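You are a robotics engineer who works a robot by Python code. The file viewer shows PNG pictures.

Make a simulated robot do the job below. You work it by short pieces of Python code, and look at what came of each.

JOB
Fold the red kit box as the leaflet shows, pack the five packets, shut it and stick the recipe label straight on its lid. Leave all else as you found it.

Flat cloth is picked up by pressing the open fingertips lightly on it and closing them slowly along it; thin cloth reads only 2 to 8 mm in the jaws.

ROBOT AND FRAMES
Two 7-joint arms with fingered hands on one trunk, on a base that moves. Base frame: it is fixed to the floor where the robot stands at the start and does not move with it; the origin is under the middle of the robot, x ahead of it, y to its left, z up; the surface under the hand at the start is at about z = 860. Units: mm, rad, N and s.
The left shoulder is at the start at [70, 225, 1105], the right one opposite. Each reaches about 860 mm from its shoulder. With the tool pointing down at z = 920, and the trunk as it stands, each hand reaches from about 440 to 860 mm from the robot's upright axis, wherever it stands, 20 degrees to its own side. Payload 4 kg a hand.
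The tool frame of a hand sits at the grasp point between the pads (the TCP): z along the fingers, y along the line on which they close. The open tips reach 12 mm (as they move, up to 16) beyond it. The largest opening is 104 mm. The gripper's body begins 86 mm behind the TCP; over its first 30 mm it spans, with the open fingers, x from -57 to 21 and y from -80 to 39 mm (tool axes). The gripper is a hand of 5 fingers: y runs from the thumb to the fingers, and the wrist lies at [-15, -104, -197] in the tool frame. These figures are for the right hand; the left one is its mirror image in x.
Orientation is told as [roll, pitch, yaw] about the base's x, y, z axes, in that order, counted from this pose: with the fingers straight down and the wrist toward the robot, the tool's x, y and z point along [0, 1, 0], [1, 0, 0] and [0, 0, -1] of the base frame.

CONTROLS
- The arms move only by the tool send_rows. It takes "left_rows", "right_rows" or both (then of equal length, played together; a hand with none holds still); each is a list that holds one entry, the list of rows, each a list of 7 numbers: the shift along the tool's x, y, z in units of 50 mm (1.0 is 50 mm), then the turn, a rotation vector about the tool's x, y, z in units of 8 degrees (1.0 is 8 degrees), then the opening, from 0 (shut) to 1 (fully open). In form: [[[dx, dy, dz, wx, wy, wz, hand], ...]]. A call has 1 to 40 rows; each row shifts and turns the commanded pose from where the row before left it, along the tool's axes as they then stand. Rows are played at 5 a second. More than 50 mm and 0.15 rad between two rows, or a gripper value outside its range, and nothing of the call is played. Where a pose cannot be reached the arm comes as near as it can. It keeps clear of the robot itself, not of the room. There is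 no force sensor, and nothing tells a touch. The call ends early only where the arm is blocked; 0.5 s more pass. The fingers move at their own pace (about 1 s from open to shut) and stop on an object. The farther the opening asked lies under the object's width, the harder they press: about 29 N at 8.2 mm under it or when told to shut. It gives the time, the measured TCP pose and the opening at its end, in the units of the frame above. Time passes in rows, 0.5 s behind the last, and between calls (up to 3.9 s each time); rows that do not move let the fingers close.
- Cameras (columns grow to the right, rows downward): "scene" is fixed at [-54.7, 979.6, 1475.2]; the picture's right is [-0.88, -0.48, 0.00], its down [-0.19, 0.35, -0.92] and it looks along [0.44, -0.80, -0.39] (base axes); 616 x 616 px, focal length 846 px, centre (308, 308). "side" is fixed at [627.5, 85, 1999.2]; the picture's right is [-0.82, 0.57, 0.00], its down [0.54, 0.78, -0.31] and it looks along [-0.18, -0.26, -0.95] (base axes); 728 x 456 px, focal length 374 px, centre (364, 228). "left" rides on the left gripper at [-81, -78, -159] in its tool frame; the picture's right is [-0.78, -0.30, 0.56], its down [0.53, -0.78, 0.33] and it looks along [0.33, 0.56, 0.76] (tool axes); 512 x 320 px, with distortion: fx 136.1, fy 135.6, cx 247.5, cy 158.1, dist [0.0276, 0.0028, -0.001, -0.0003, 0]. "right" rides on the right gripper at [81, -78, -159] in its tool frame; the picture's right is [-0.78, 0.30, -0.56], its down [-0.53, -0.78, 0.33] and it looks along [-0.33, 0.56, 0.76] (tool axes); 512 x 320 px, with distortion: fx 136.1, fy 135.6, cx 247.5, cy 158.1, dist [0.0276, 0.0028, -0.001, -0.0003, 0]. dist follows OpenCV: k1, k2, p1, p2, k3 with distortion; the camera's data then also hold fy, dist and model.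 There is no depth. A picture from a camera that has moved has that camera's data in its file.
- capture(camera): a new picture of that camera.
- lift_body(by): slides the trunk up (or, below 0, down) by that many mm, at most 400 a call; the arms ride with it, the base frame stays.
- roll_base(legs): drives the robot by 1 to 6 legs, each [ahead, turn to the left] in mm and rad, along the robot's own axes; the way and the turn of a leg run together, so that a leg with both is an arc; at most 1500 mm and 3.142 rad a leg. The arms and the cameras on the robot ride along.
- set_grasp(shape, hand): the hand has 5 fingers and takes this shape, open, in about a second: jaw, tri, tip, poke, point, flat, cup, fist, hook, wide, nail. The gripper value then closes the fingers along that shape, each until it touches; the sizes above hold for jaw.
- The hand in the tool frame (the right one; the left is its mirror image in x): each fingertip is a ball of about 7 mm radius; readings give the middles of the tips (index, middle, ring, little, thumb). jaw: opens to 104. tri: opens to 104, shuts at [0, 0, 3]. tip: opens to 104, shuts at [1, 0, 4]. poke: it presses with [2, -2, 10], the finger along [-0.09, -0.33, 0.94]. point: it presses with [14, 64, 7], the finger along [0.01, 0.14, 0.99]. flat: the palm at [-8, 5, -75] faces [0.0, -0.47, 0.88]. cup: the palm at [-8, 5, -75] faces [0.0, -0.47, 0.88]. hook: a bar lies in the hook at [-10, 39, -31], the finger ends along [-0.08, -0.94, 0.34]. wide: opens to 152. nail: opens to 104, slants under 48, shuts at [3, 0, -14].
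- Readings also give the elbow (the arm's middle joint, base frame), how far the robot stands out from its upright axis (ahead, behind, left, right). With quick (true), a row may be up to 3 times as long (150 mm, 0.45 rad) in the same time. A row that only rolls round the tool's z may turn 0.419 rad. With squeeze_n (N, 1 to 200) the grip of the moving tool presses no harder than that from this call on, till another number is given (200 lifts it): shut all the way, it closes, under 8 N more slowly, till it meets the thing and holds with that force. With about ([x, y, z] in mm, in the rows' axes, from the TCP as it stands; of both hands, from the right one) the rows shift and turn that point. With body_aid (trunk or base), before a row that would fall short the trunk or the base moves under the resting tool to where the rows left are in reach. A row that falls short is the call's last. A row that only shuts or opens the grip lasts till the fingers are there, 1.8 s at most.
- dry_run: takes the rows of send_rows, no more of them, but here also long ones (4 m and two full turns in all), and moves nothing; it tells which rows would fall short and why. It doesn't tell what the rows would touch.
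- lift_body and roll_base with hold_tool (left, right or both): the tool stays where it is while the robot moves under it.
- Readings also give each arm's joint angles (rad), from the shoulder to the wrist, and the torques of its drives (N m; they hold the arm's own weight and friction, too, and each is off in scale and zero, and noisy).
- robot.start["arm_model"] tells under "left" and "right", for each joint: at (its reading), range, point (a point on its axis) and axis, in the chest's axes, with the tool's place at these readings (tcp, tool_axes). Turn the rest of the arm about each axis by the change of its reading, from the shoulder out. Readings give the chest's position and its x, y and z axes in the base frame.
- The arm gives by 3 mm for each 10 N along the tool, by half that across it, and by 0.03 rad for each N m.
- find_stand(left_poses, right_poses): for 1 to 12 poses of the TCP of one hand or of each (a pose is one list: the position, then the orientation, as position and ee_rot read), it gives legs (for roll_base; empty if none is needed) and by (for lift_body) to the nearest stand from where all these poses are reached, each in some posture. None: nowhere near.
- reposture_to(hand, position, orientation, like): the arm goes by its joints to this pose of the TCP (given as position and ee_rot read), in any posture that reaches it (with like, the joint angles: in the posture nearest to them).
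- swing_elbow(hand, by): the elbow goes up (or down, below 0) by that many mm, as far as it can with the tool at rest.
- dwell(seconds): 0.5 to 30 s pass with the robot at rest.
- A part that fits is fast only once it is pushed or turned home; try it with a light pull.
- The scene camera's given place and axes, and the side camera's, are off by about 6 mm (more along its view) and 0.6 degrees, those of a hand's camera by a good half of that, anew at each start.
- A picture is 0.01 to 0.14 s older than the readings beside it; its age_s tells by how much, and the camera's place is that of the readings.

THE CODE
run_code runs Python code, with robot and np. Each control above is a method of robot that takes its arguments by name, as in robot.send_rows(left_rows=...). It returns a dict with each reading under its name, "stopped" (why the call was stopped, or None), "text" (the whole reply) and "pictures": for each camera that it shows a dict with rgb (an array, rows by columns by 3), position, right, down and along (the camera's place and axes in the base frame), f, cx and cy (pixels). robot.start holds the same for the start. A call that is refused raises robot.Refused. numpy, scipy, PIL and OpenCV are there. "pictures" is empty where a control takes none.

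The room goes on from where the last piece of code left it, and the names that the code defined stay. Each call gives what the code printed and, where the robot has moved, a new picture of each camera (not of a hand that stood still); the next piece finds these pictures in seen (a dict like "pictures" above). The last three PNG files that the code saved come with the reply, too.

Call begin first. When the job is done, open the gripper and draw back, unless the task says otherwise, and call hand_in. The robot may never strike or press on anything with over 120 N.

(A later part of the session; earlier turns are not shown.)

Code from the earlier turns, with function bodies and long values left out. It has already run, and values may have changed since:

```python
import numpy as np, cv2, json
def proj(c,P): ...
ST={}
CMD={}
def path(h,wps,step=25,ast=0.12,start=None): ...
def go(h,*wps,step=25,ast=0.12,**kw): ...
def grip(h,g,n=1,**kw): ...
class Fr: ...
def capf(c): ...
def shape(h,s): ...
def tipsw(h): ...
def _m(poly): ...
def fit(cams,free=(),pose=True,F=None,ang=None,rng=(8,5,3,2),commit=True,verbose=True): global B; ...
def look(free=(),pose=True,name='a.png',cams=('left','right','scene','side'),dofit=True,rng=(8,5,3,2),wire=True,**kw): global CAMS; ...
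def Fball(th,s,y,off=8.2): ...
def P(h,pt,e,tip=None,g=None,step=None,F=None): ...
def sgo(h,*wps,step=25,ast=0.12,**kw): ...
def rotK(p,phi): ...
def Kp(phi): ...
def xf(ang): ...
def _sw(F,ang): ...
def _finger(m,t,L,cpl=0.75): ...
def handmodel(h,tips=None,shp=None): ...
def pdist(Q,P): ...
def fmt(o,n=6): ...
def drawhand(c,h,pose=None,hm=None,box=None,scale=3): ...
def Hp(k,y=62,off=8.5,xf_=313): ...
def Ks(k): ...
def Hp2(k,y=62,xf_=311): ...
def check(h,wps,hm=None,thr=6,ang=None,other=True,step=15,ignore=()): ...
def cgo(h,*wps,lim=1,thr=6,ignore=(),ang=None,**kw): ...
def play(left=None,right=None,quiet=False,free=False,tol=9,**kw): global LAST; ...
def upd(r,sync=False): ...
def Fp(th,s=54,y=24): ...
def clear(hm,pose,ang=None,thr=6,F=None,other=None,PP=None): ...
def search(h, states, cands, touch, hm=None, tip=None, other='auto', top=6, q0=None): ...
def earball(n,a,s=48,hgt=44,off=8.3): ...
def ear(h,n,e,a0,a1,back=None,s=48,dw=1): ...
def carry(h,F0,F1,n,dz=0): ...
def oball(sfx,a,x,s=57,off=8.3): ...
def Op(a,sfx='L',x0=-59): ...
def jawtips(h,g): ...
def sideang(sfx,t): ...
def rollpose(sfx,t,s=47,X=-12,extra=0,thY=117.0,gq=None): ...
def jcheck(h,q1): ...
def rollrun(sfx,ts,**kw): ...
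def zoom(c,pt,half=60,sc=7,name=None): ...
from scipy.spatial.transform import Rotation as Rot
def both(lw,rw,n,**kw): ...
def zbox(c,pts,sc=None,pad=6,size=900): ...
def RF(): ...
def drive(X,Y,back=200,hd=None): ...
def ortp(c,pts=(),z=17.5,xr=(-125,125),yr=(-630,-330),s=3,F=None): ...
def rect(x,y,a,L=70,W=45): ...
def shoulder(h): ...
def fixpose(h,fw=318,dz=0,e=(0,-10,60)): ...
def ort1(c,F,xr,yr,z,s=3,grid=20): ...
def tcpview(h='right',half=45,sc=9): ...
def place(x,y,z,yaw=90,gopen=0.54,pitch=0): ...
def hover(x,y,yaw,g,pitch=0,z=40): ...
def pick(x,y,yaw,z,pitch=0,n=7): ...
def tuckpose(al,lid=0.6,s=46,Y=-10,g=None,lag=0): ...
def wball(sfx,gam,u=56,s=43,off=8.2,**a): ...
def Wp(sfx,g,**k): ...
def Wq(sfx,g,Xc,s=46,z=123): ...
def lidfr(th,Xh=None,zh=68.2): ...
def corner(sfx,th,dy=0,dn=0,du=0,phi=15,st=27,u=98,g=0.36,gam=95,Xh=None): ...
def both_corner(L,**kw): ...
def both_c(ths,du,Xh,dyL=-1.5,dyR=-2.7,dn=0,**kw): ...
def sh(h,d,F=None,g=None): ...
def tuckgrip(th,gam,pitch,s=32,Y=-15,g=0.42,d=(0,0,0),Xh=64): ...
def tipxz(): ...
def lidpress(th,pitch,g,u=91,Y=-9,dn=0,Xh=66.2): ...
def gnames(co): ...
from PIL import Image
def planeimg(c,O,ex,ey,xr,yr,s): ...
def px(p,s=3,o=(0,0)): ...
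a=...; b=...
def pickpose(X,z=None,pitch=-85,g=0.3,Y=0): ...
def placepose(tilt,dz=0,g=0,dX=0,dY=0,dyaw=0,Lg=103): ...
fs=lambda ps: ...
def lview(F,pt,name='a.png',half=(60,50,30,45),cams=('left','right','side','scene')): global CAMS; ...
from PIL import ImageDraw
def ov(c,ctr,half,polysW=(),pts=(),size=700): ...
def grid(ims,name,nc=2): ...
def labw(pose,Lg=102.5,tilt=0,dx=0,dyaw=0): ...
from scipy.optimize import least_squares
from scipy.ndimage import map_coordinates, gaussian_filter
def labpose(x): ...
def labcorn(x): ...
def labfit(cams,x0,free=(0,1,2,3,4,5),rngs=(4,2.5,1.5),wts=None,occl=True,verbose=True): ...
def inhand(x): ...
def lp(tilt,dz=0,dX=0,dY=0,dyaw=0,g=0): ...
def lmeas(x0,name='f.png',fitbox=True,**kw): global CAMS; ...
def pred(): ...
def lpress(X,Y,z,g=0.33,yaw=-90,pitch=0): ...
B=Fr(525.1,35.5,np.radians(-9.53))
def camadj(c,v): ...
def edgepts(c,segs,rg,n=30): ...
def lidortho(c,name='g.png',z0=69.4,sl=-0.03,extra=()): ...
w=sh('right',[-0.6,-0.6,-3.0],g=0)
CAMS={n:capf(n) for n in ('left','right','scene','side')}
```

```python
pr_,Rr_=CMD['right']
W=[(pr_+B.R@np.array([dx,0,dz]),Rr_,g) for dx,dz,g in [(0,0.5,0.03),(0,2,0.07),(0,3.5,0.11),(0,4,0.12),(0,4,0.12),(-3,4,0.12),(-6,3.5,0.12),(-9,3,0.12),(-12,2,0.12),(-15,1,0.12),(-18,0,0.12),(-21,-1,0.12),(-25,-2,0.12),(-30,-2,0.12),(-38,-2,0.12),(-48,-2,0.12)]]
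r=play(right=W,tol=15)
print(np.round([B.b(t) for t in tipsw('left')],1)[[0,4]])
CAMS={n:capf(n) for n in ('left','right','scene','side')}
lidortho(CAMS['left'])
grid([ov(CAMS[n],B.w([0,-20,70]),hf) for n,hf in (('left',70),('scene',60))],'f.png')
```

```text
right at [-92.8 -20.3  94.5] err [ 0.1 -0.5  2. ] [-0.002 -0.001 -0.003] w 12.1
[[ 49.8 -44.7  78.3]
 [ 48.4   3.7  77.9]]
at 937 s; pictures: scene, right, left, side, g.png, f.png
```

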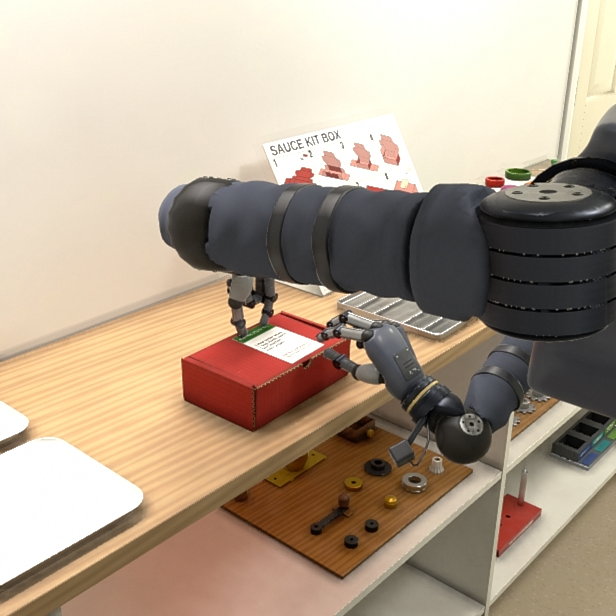

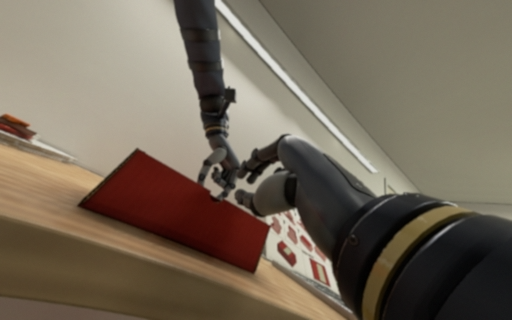

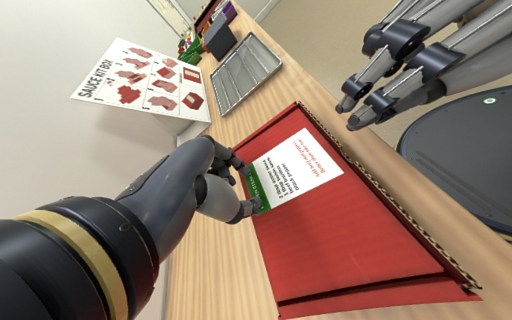

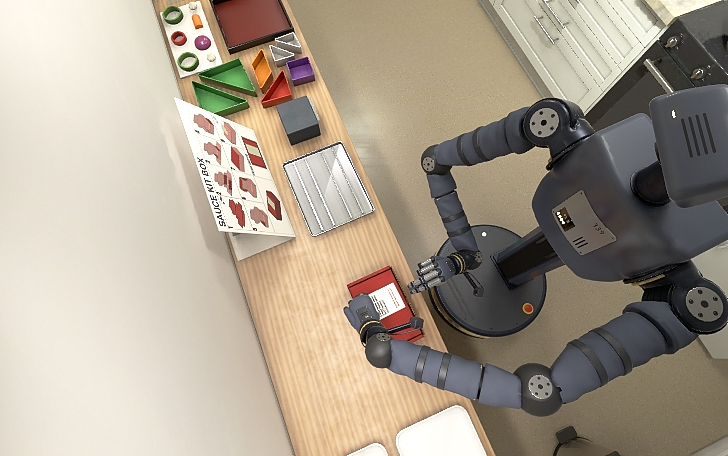

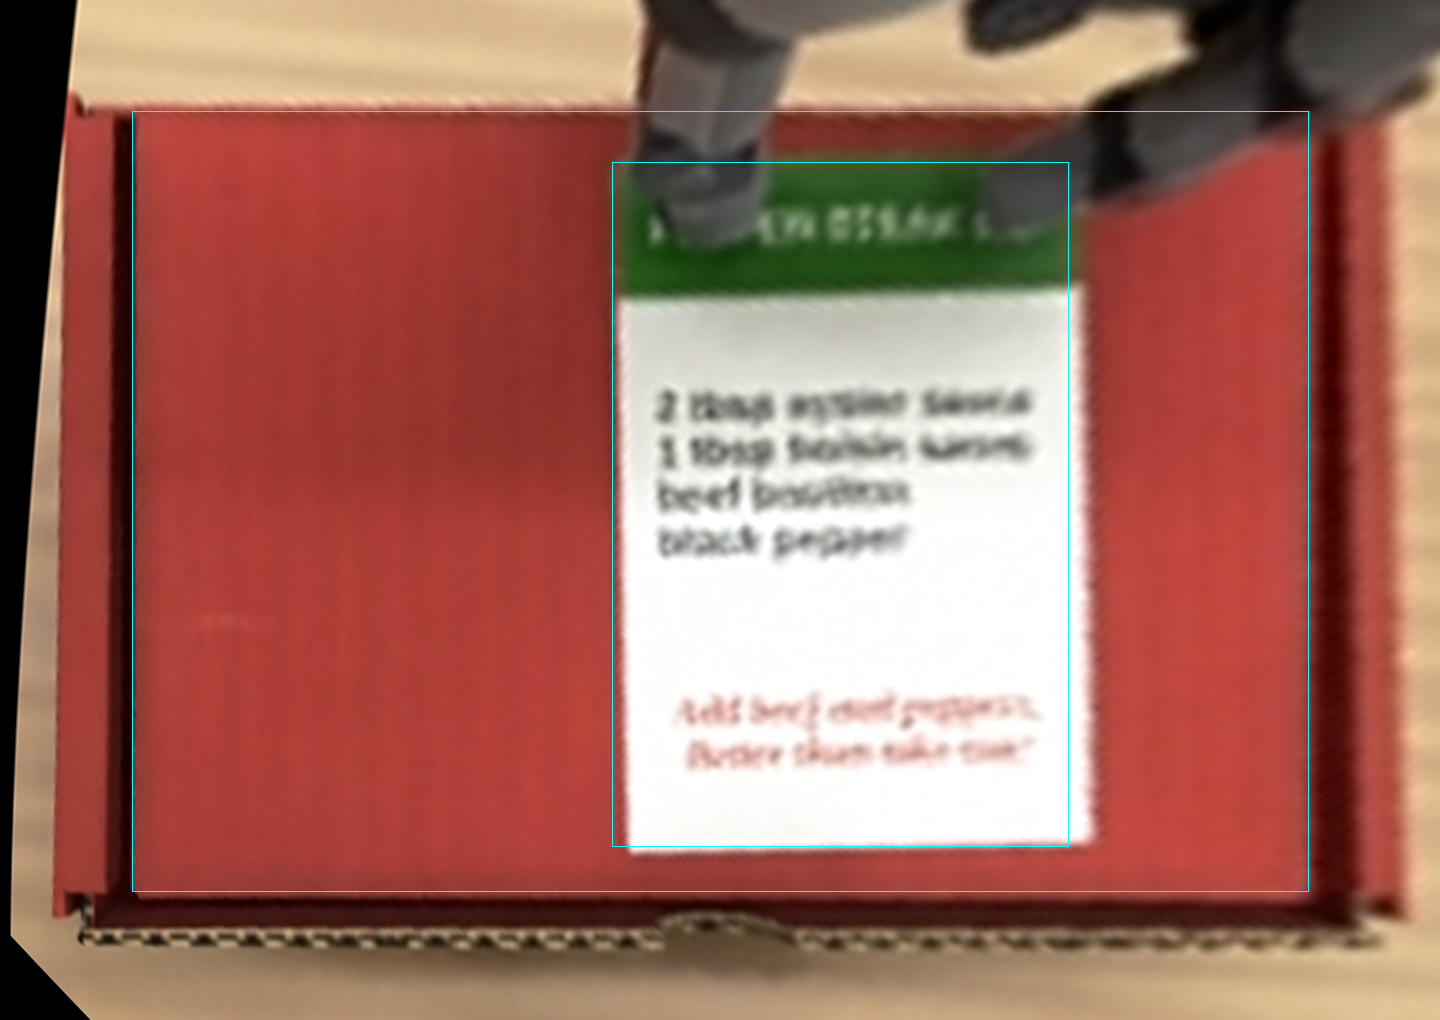

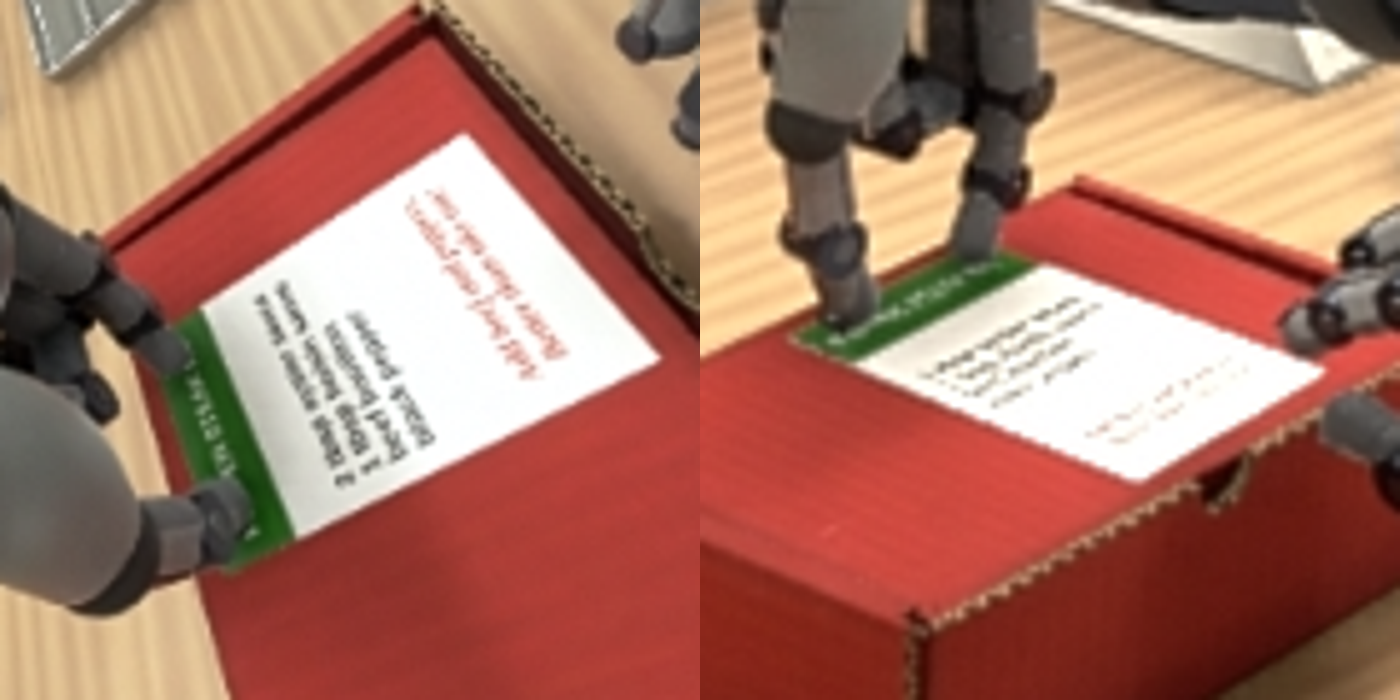

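```python
def rayplane(c,uv,O,n):
    # invert projection numerically on the plane
    ex_=B.R[:,0]-n*(B.R[:,0]@n); ex_/=np.linalg.norm(ex_); ey_=np.cross(n,ex_); out=[]
    for q in uv:
        s_=least_squares(lambda v:np.asarray(proj(c,O+v[0]*ex_+v[1]*ey_)).ravel()-q,[0,0]); out.append(s_.x)
    return np.array(out)
def relmeas(c,lab0=(1,-21),sl=0.025,zl=69.4,verbose=True):
    n=B.R@np.array([-sl,0,1.]); n/=np.linalg.norm(n); O=B.w([0,0,zl-sl*66.5]); Pq=lambda X,Y:B.w([X,Y,zl-sl*(66.5-X)])
    X0,Y0=lab0; out={}
    segs={'lidL':(Pq(55,97.5),Pq(-55,97.5)),'lidR':(Pq(40,-99),Pq(-55,-99)),'lidF':(Pq(-64.5,90),Pq(-64.5,-90)),'lidB':(Pq(67,90),Pq(67,-90)),
          'labL':(Pq(X0+30,Y0+38),Pq(X0-53,Y0+38)),'labR':(Pq(X0+30,Y0-38),Pq(X0-53,Y0-38)),'labN':(Pq(X0-57,Y0+34),Pq(X0-57,Y0-34)),'labG':(Pq(X0+35,Y0+34),Pq(X0+35,Y0-34))}
    for (k,_),(Pw,uv,nn) in zip(segs.items(),edgepts(c,list(segs.values()),2.0)):
        if len(uv)<8: continue
        q=rayplane(c,uv,O,n); ax=0 if k[-1] in 'LR' else 1
        s_=least_squares(lambda v:q[:,1-ax]-v[0]-v[1]*q[:,ax],[np.median(q[:,1-ax]),0],loss='cauchy',f_scale=0.3)
        ang=np.degrees(s_.x[1])*(1 if ax==0 else -1); out[k]=(round(s_.x[0]+(s_.x[1]*Y0 if ax==1 else 0),1),round(ang,2),len(q))
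    if verbose: print({k:tuple(float(x) for x in v) for k,v in out.items()})
    return out
relmeas(CAMS['left']);
```

```text
{'lidL': (97.7, -0.13, 30.0), 'lidR': (-99.2, -1.65, 28.0), 'lidF': (-64.6, -0.16, 30.0), 'lidB': (66.9, -0.27, 24.0), 'labL': (16.6, 1.02, 30.0), 'labR': (-60.6, 1.0, 30.0), 'labN': (-56.2, 1.2, 30.0), 'labG': (35.9, 1.34, 30.0)}
at 937 s; pictures: none, as the robot has not moved
```

```python
go('left',lpress(50.5,-20,75.5,yaw=-90.8),lpress(50.5,-20,75.5,yaw=-91.6),lpress(50.5,-20,75.5,yaw=-91.6),step=1.5,tol=15)
print(np.round([B.b(t) for t in tipsw('left')],1)[[0,4]])
CAMS={n:capf(n) for n in ('left',)}
relmeas(CAMS['left']);
```

```text
left at [ 49.5 -21.3  81.5] err [-0.6 -0.6  2.2] [ 0.    -0.003  0.003] w 35.1
[[ 49.3 -45.   77.7]
 [ 50.3   4.5  79.5]]
{'lidR': (-99.6, -1.54, 20.0), 'lidF': (-64.8, -0.16, 30.0), 'lidB': (66.3, -0.25, 24.0), 'labL': (17.8, 1.12, 30.0), 'labR': (-59.3, 0.82, 30.0), 'labN': (-56.4, 1.22, 30.0), 'labG': (35.5, 1.33, 30.0)}
at 938 s; pictures: scene, side
```

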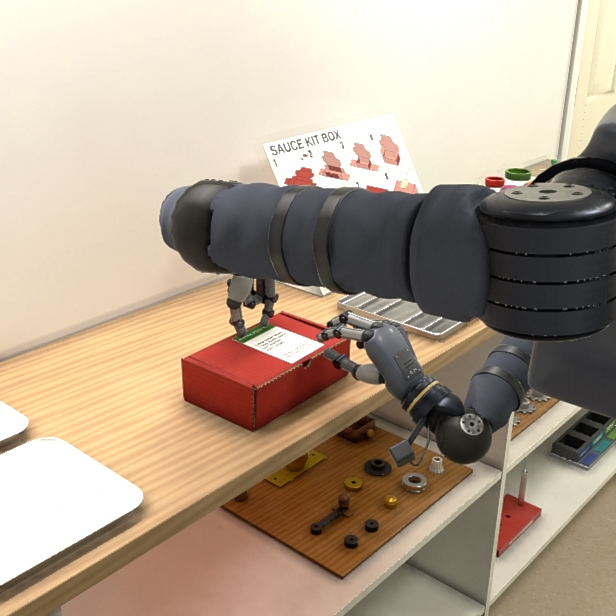

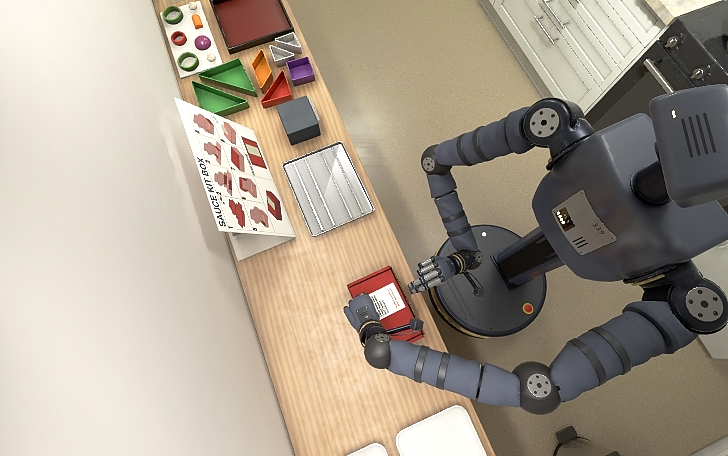

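```python
go('left',lpress(50.5,-20,75.5,yaw=-93),lpress(50.5,-20,75.5,yaw=-94.5),lpress(50.5,-20,75.5,yaw=-94.5),step=1.5,tol=15)
print(np.round([B.b(t) for t in tipsw('left')],1)[[0,4]])
CAMS={n:capf(n) for n in ('left',)}
relmeas(CAMS['left']); lidortho(CAMS['left']);
```

```text
left at [ 49.  -20.2  81.2] err [-1.1  0.5  1.9] [ 0.007 -0.004  0.003] w 32.5
[[ 47.6 -43.8  77.3]
 [ 50.9   5.   77.8]]
{'lidL': (98.5, -0.03, 11.0), 'lidR': (-99.3, 0.07, 29.0), 'lidF': (-63.8, -0.18, 30.0), 'lidB': (66.6, -0.3, 27.0), 'labL': (18.1, 1.13, 30.0), 'labR': (-58.7, 0.91, 30.0), 'labN': (-55.5, 1.16, 30.0), 'labG': (36.0, 1.31, 30.0)}
at 939 s; pictures: scene, side, g.png
```

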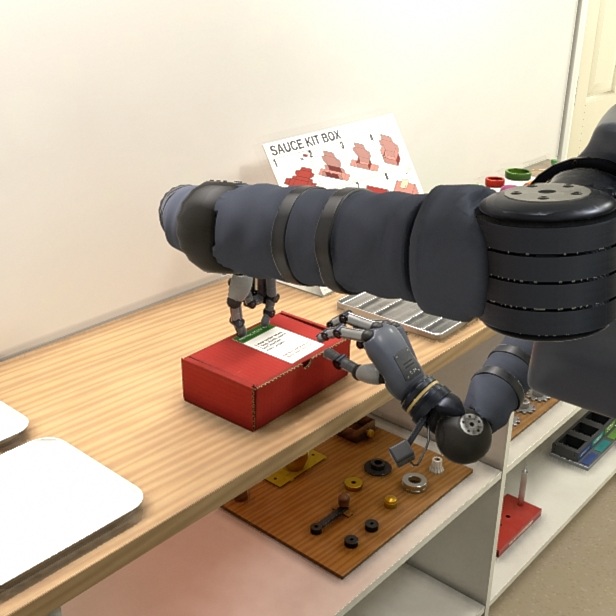

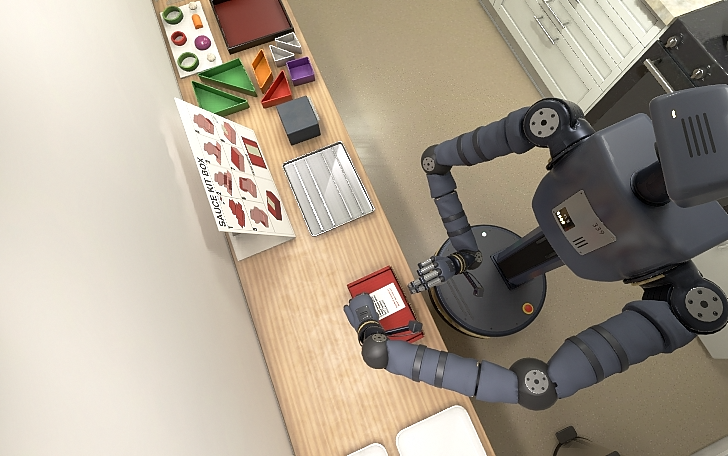

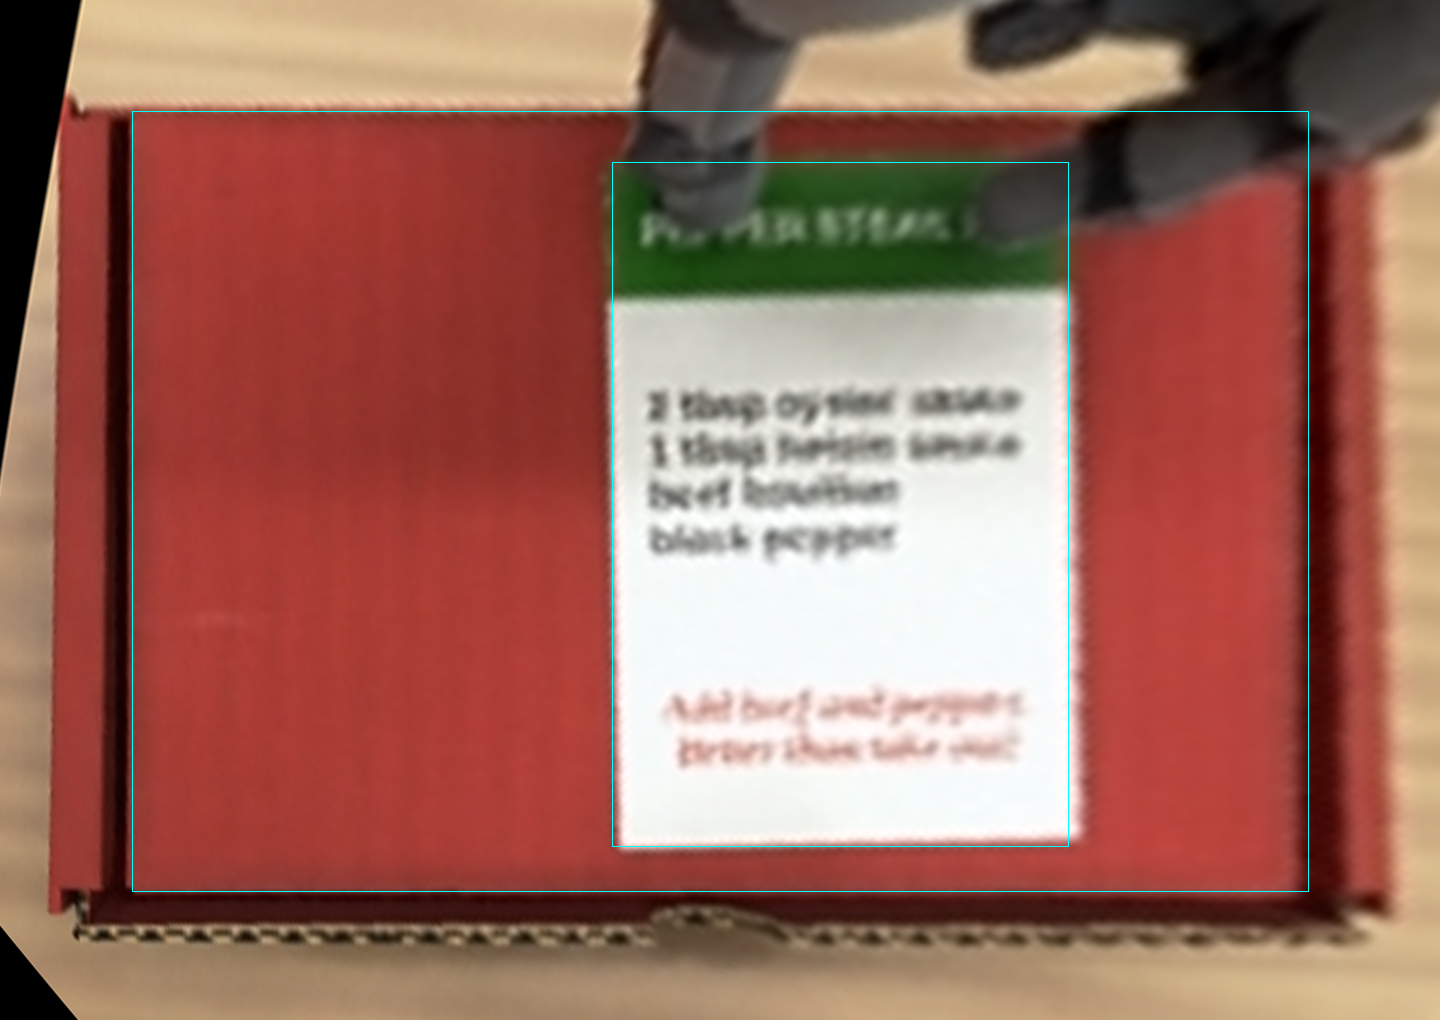

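```python
go('left',lpress(50.5,-20,76,yaw=-91),lpress(50.5,-20,88),step=3,tol=15)
cgo('right',sh('right',[-40,-30,30],g=0.3),(B.w([-110,-230,190]),B.r(0,-55,0),0.3),free=True)
def presses(Xs,g,Y=-21,depth=4.5):
    for X in Xs:
        zc=78.2-0.025*(50-X)
        W=list(path('left',[lpress(X,Y,zc+9,g=g)],12))+[lpress(X,Y,zc+d,g=g) for d in (9,4,0,-2.5,-depth,-depth,-depth,-depth)]
        play(left=W,tol=15); t=[B.b(t) for t in tipsw('left')]; print('   ',X,np.round(t[0],1),np.round(t[4],1))
        play(left=[lpress(X,Y,zc+d,g=g) for d in (0,5,9)],tol=15)
presses([49,25,1,-23,-47],0.33)
CAMS={n:capf(n) for n in ('left','scene')}
relmeas(CAMS['left']); lidortho(CAMS['left']);
```

```text
left at [ 49.3 -17.8  91.7] err [-0.8  2.9 -0.1] [-0.001 -0.    -0.001] w 33.3
right clearance: ok
right at [-109.  -230.8  191.1] err [ 1.1 -0.8  1.1] [-0.     0.001 -0.001] w 29.3
left at [ 50.9 -20.5  81.8] err [2.2 1.3 4.4] [0.003 0.001 0.001] w 34.2
    49 [ 51.3 -44.1  78. ] [50.8  4.8 78.3]
left at [ 48.8 -22.2  89.2] err [ 0.1 -0.5 -1.7] [-0.001 -0.     0.   ] w 33.3
left at [ 25.  -22.   80.8] err [ 0.3 -0.2  4. ] [ 0.    -0.001  0.001] w 34.6
    25 [ 25.4 -45.6  77. ] [24.9  3.3 77.2]
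left at [ 23.4 -21.9  90.1] err [-1.3 -0.2 -0.2] [-0.002 -0.    -0.003] w 34.1
left at [  2.4 -20.7  81.4] err [1.8 1.  5.2] [ 0.005 -0.002  0.001] w 31.9
    1 [  2.7 -44.3  77.5] [ 1.5  3.9 76.6]
left at [  0.8 -20.9  88.8] err [ 0.2  0.8 -0.9] [-0.001  0.001  0.   ] w 34.5
left at [-23.  -21.8  79.1] err [ 0.3 -0.   3.5] [0.003 0.002 0.002] w 32.1
    -23 [-22.6 -45.5  75.3] [-22.7   3.4  74.8]
left at [-23.4 -23.1  90. ] err [-0.1 -1.3  0.9] [ 0.001 -0.001  0.   ] w 33.8
left at [-45.2 -21.4  78.6] err [2.2 0.4 3.6] [ 0.001 -0.003  0.   ] w 34.6
    -47 [-44.8 -45.   74.8] [-45.3   3.7  74.5]
left at [-47.1 -23.2  89. ] err [ 0.2 -1.5  0.5] [-0.001 -0.    -0.002] w 32.0
{'lidL': (98.6, -0.03, 26.0), 'lidR': (-99.9, 0.31, 13.0), 'lidF': (-65.3, -0.24, 21.0), 'lidB': (66.7, -0.22, 23.0), 'labL': (18.0, 1.42, 30.0), 'labR': (-59.2, 0.5, 15.0), 'labN': (-56.1, 1.38, 30.0), 'labG': (37.6, 3.35, 10.0)}
at 960 s; pictures: scene, right, left, side, g.png
```

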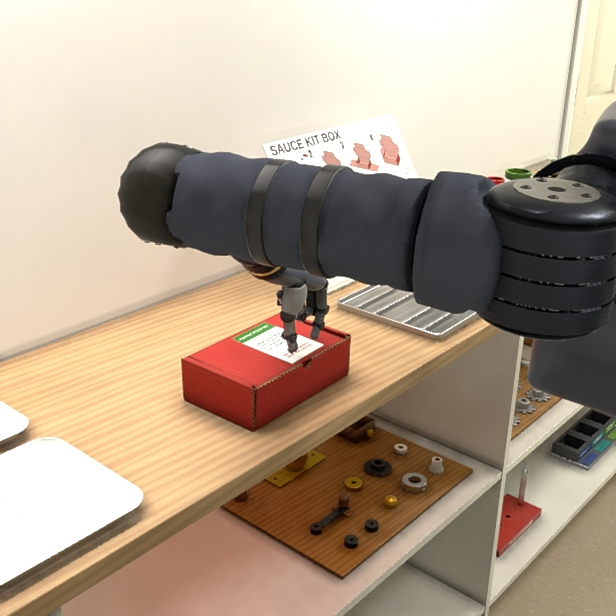

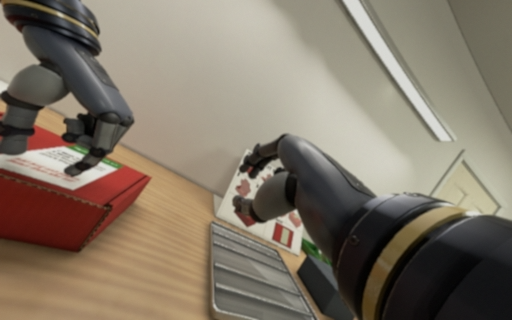

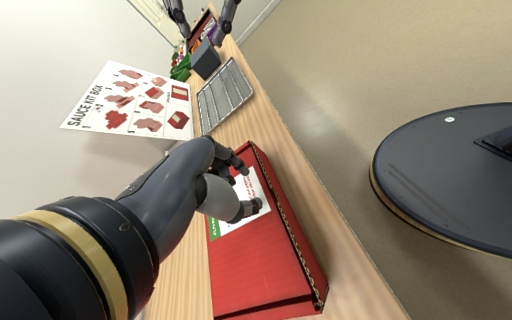

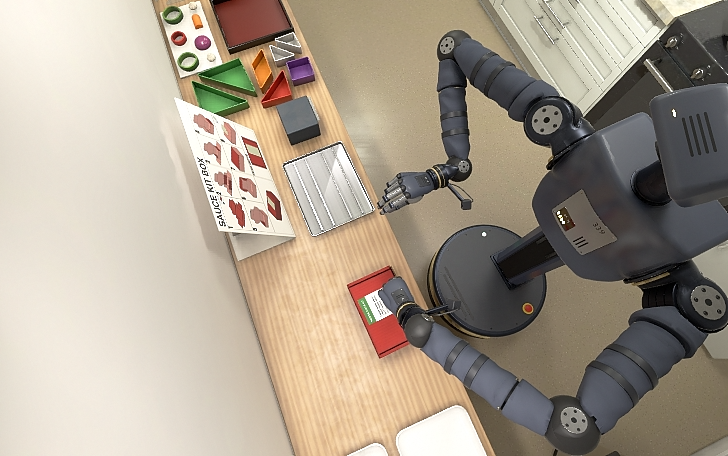

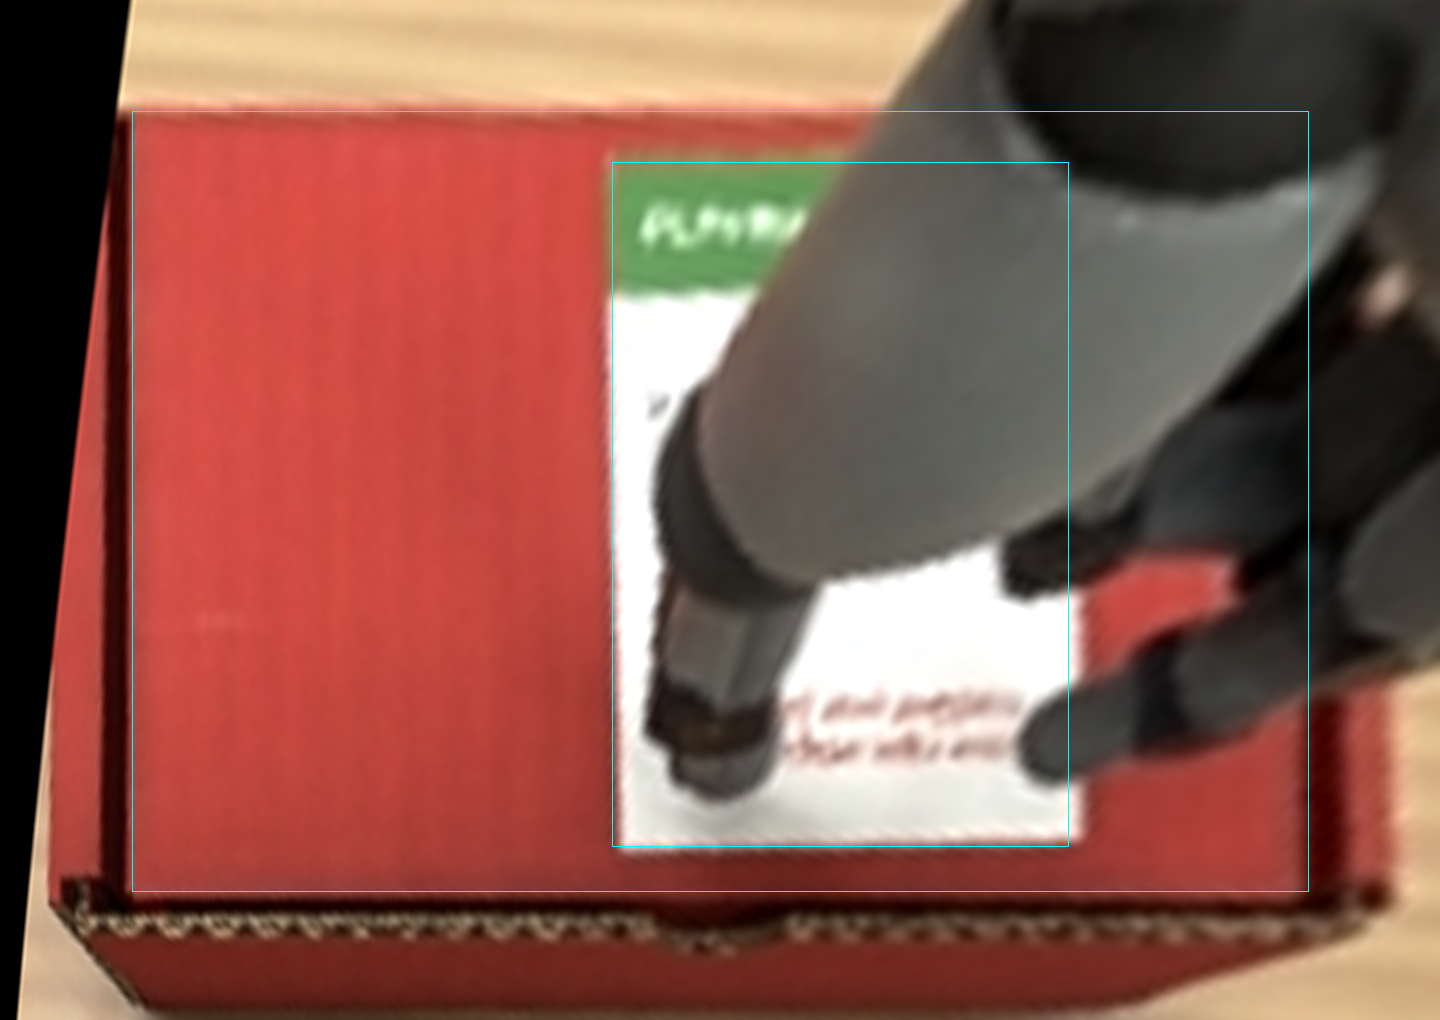

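```python
grip('left',0.46,4)
presses([-49,1,51],0.46,Y=-20.3,depth=5)
grip('left',0.05,5)
presses([49,25,1,-23,-47],0.05,Y=-20.3,depth=5)
go('left',lpress(-20,0,130,g=0.05),lpress(60,30,150,g=0.05),step=15,free=True)
CAMS={n:capf(n) for n in ('left','scene')}
relmeas(CAMS['left']); lidortho(CAMS['left']);
```

```text
left at [-47.5 -20.4  88.5] err [-0.1  1.3  0. ] [-0.001 -0.    -0.002] w 44.2
left at [-48.2 -20.9  78.3] err [1.1 0.2 3.8] [ 0.003 -0.002  0.   ] w 47.6
    -49 [-48.7 -51.3  74.5] [-48.6  10.6  74.1]
left at [-48.4 -20.7  87.6] err [ 0.9  0.3 -0.9] [-0.001 -0.001 -0.001] w 46.9
left at [  1.6 -20.9  80.4] err [0.9 0.1 4.7] [ 0.004 -0.     0.001] w 48.6
    1 [  1.1 -51.4  76.5] [ 1.7 11.5 76.6]
left at [  2.1 -21.2  89.8] err [ 1.5 -0.3  0.1] [-0.001 -0.    -0.002] w 46.0
left at [ 51.4 -20.2  81.3] err [0.8 0.8 4.3] [ 0.005 -0.     0.   ] w 47.7
    51 [ 50.9 -50.6  77.4] [51.3 12.4 77.5]
left at [ 51.5 -20.9  89.6] err [ 0.8  0.1 -1.4] [-0.003 -0.001 -0.002] w 46.7
left at [ 51.7 -20.9  89.3] err [ 1.   0.1 -1.7] [-0.003 -0.001 -0.002] w 6.3
left at [ 49.4 -20.8  81.9] err [0.8 0.2 5. ] [ 0.002 -0.004  0.   ] w 4.3
    49 [ 48.7 -30.3  78. ] [ 49.4 -10.9  79.2]
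left at [ 48.4 -19.   88.9] err [-0.2  2.  -2. ] [-0.001 -0.    -0.001] w 8.0
left at [ 23.7 -20.7  80.5] err [-0.9  0.4  4.2] [ 0.002  0.    -0.001] w 6.9
    25 [ 22.6 -24.9  78.7] [ 23.4 -14.6  79.3]
left at [ 24.5 -21.6  91.4] err [-0.1 -0.6  1.1] [-0.001 -0.     0.   ] w 5.6
left at [  1.4 -20.6  80.7] err [0.8 0.3 5. ] [ 0.001 -0.002  0.002] w 5.6
    1 [  0.7 -30.7  77.4] [ 0.6 -9.4 77.7]
left at [  1.3 -21.7  89.8] err [ 0.6 -0.7  0.1] [-0.002 -0.    -0.003] w 5.1
left at [-22.3 -22.2  79.1] err [ 1.  -1.1  4. ] [-0.002 -0.002 -0.001] w 6.1
    -23 [-23.1 -32.3  75.8] [-22.  -10.8  75.7]
left at [-23.2 -22.7  88.7] err [ 0.2 -1.7 -0.4] [-0.002 -0.    -0.001] w 6.3
left at [-46.1 -20.   77.7] err [1.2 1.  3.2] [-0.001 -0.001  0.001] w 6.0
    -47 [-46.9 -30.1  74.4] [-48.2  -8.9  74.5]
left at [-47.4 -22.5  89.8] err [-0.1 -1.4  1.3] [ 0.    -0.001 -0.001] w 5.1
left at [ 59.7  28.2 153. ] err [-0.  -1.1 -0.8] [ 0.001  0.001 -0.001] w 5.1
{'lidL': (97.7, -0.16, 30.0), 'lidR': (-100.4, -0.64, 25.0), 'lidF': (-64.4, -0.32, 30.0), 'lidB': (67.2, -0.24, 30.0), 'labL': (16.6, 0.96, 30.0), 'labR': (-61.0, 0.82, 30.0), 'labN': (-56.0, 1.25, 30.0), 'labG': (36.2, 1.33, 30.0)}
at 993 s; pictures: scene, left, side, g.png
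```

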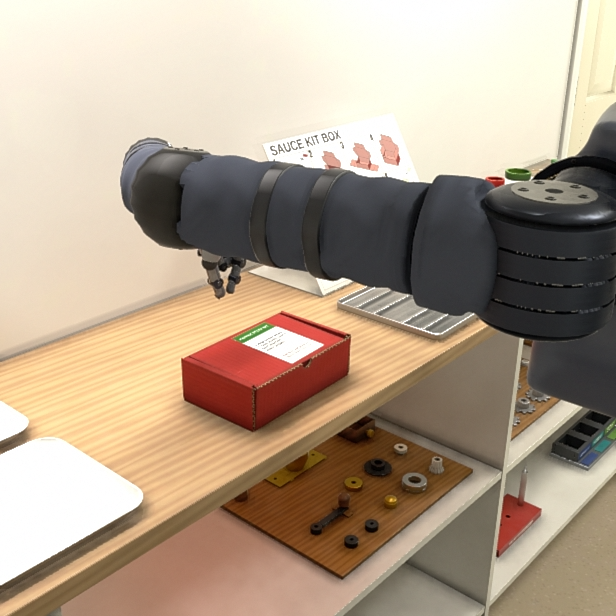

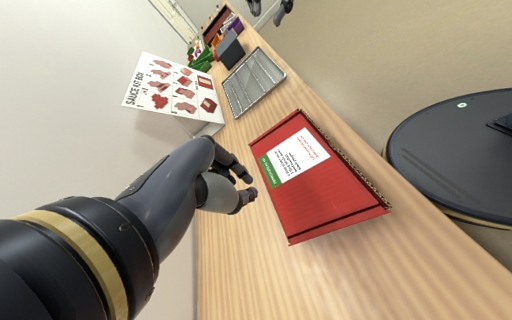

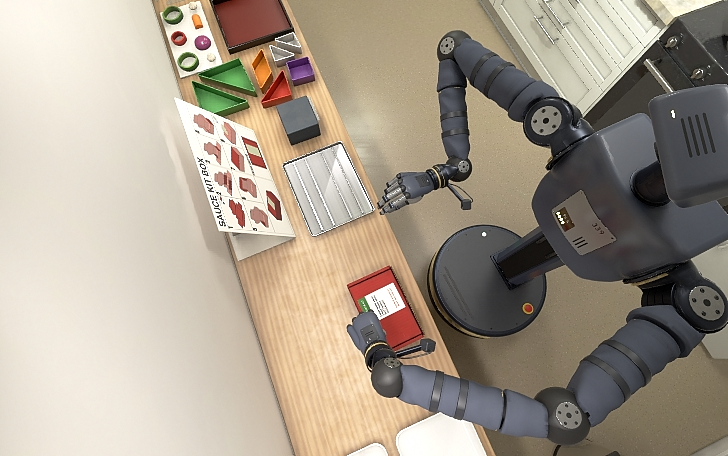

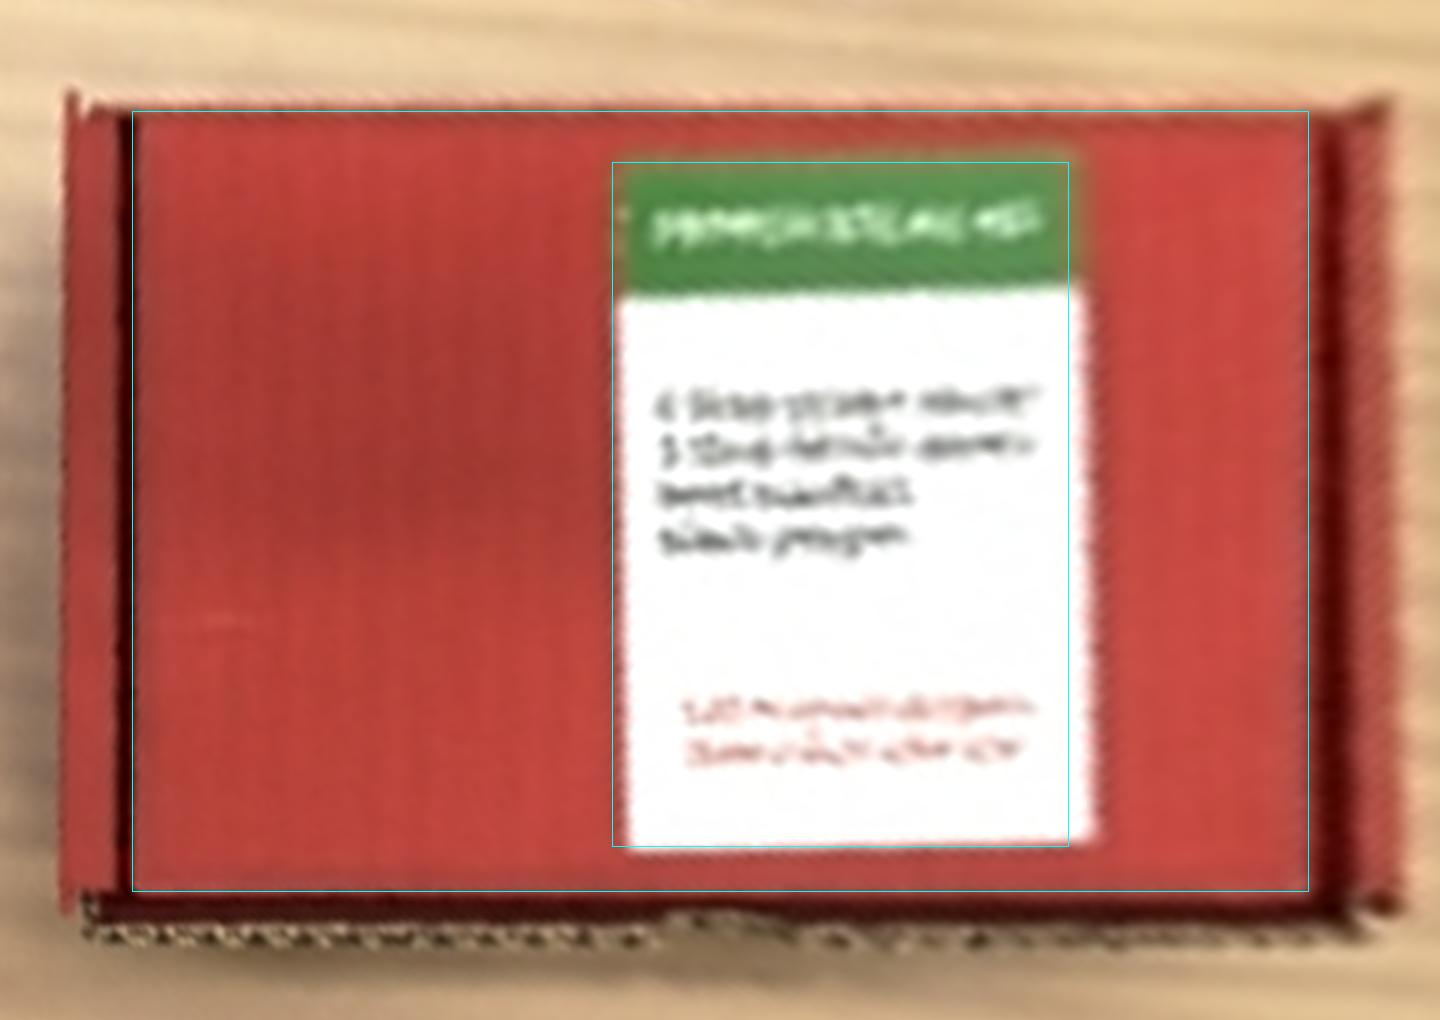

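```python
go('left',lpress(20,-20,120,g=0.2),lpress(10,-20.3,88,g=0.2),lpress(10,-20.3,82,g=0.2),step=12)
t0=np.array(ST['left_joint torques'])
play(left=[lpress(10,-20.3,77.2+d,g=0.2) for d in (2,-1,-3,-5,-5,-5)],tol=15); t1=np.array(ST['left_joint torques'])
play(left=[lpress(10,-20.3,77.2+d,g=0.2) for d in (-6.5,-8,-8,-8,-8,-8,-8,-8)],tol=15); t2=np.array(ST['left_joint torques'])
print(np.round(t1-t0,2),np.round(t2-t0,2),B.b(shoulder('left')))
play(left=[lpress(10,-20.3,77.2+d,g=0.2) for d in (-5,-3,-1.8,-1.8)],tol=15)
play(left=[lpress(10+d,-20.3,77.2-1.8,g=0.2) for d in (1,2,3,4,5,6,6)],tol=15); t3=np.array(ST['left_joint torques']); print(np.round(t3-t0,2))
go('left',lpress(16,-20.3,90,g=0.2),lpress(60,30,150,g=0.2),step=12,free=True)
CAMS={n:capf(n) for n in ('left','scene')}
relmeas(CAMS['left']); lidortho(CAMS['left']);
```

```text
left at [  9.  -22.   85.6] err [-0.6 -1.  -0.2] [ 0.    -0.001 -0.001] w 19.5
left at [  8.1 -20.4  80.6] err [-1.5  0.6  4.6] [0.    0.    0.003] w 21.6
left at [  8.6 -20.8  80.9] err [-1.1  0.2  7.9] [ 0.002 -0.002  0.003] w 20.0
[-3.51 -0.84 -4.67  0.95 -0.46 -0.31 -0.07] [-6.04 -0.55 -6.58  0.61 -0.76 -0.36 -0.33] [-500.62413842  257.4312206   395.5       ]
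left at [  8.5 -23.2  80.1] err [-1.1 -2.2  0.9] [0.001 0.    0.   ] w 20.5
left at [ 14.9 -21.3  81.3] err [-0.8 -0.3  2.1] [0.002 0.002 0.   ] w 21.4
[-1.34 -0.04 -1.98 -0.84 -0.45  0.18 -0.24]
left at [ 59.9  27.5 152.8] err [ 0.2 -1.8 -1. ] [-0.     0.002 -0.002] w 20.9
{'lidL': (97.7, -0.22, 30.0), 'lidR': (-100.4, -0.76, 23.0), 'lidF': (-64.3, -0.29, 30.0), 'lidB': (67.4, -0.2, 30.0), 'labL': (16.6, 1.04, 30.0), 'labR': (-60.9, 0.83, 30.0), 'labN': (-55.9, 1.24, 30.0), 'labG': (36.3, 1.38, 30.0)}
at 1004 s; pictures: scene, left, side, g.png
```

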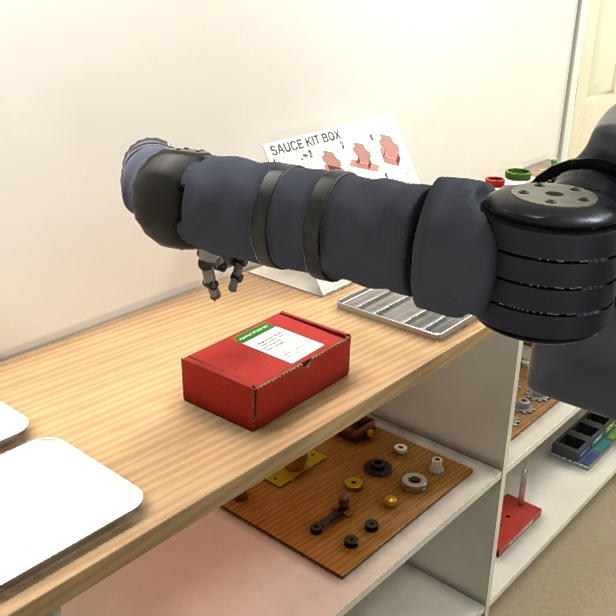

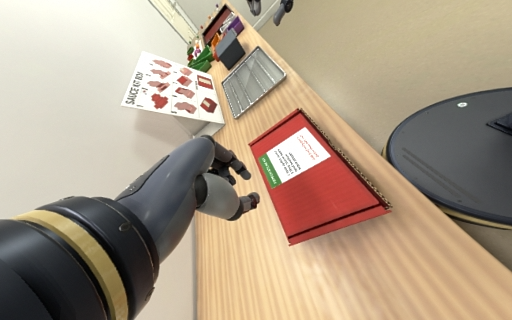

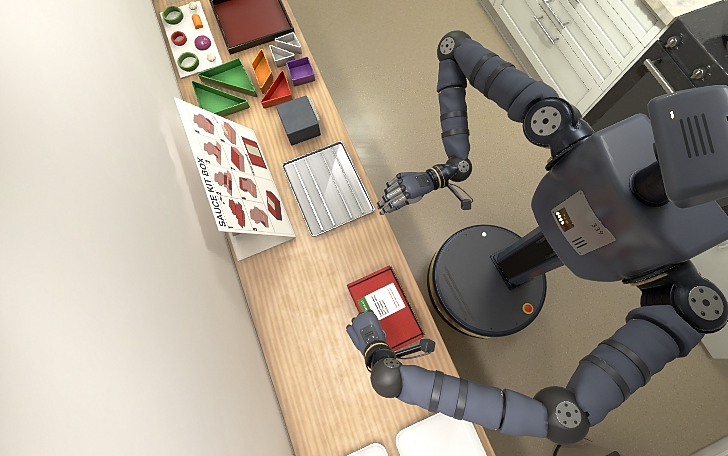

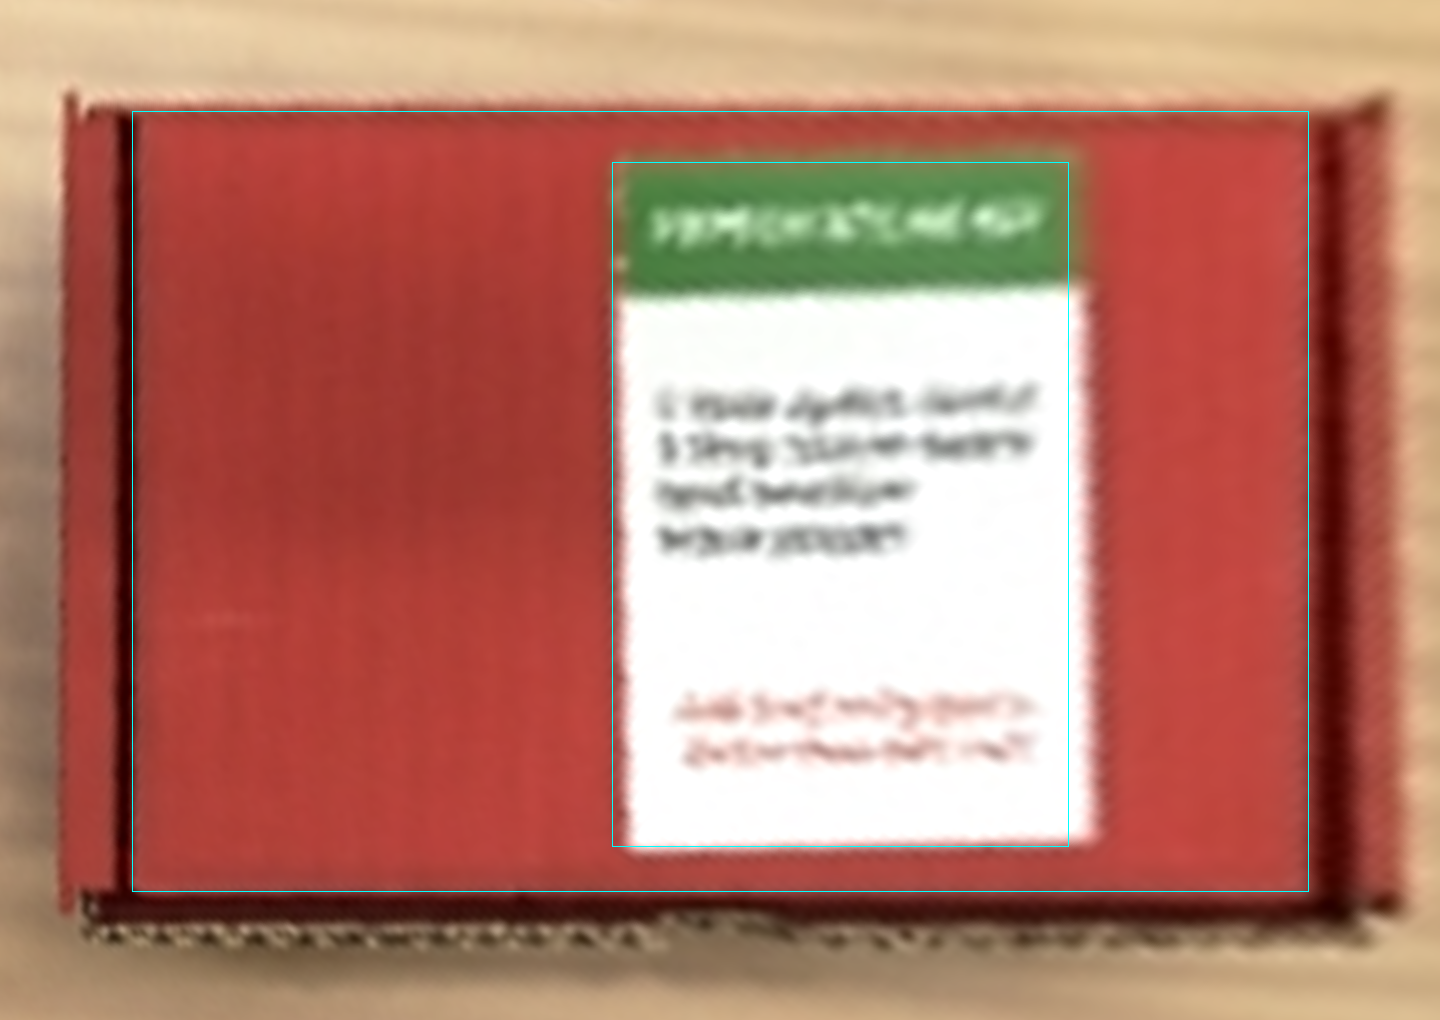

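```python
cgo('left',(B.w([20,120,200]),B.r(0,-15,-60),0.5),(B.w([-90,230,260]),B.r(0,-25,-25),1.0),free=True)
cgo('right',(B.w([-120,-240,250]),B.r(0,-40,0),1.0),free=True)
shape('left','jaw'); shape('right','jaw')
r=robot.roll_base(legs=[[-150,0]]); upd(r); print(r['stopped'])
r=robot.dwell(seconds=10); upd(r)
CAMS={n:capf(n) for n in ('left','right','scene','side')}
fit(list(CAMS.values()),['lid','F','K'],True,rng=(4,3,2))
s0=robot.start['pictures']
a=np.vstack([s0['side']['rgb'],CAMS['side']['rgb']]); Image.fromarray(a[:,100:560]).resize((920,1824),Image.BICUBIC).save('f.png')
b=np.hstack([s0['scene']['rgb'],CAMS['scene']['rgb']]); Image.fromarray(b).save('g.png')
ov(CAMS['scene'],B.w([0,0,40]),100,size=900).save('e.png')
print(ST['left_gripper_width'],ST['right_gripper_width'])
```

```text
left clearance: ok
left at [-90.1 230.9 262.2] err [-0.1  0.9  2.2] [-0.    -0.003 -0.001] w 99.1
right clearance: ok
right hand would fall short: row 1, 2, 3 (row 1: joint 4 at its end (1 is at the shoulder); short by 12.0 mm and 0.052 rad; the last pose is in reach with the trunk moved by 100.0 mm; with body_aid the robot looks for a place from which the rows are in reach)
right fingertips at the last pose, as now bent (base frame): [[388.0, -176.0, 1122.0], [385.0, -194.0, 1122.0], [322.0, -199.0, 1149.0], [315.0, -211.0, 1153.0], [351.0, -179.0, 1094.0]]
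Traceback (most recent call last):
  File "code198", line 2, in <module>
    cgo('right',(B.w([-120,-240,250]),B.r(0,-40,0),1.0),free=True)
    ~~~^^^^^^^^^^^^^^^^^^^^^^^^^^^^^^^^^^^^^^^^^^^^^^^^^^^^^^^^^^^
  File "code39", line 11, in cgo
    return sgo(h,*wps,**kw)
  File "code23", line 9, in sgo
    if not t.startswith('every'): print(t); raise RuntimeError('not in reach')
                                            ^^^^^^^^^^^^^^^^^^^^^^^^^^^^^^^^^^
RuntimeError: not in reach
at 1007 s; pictures: scene, left, side
```

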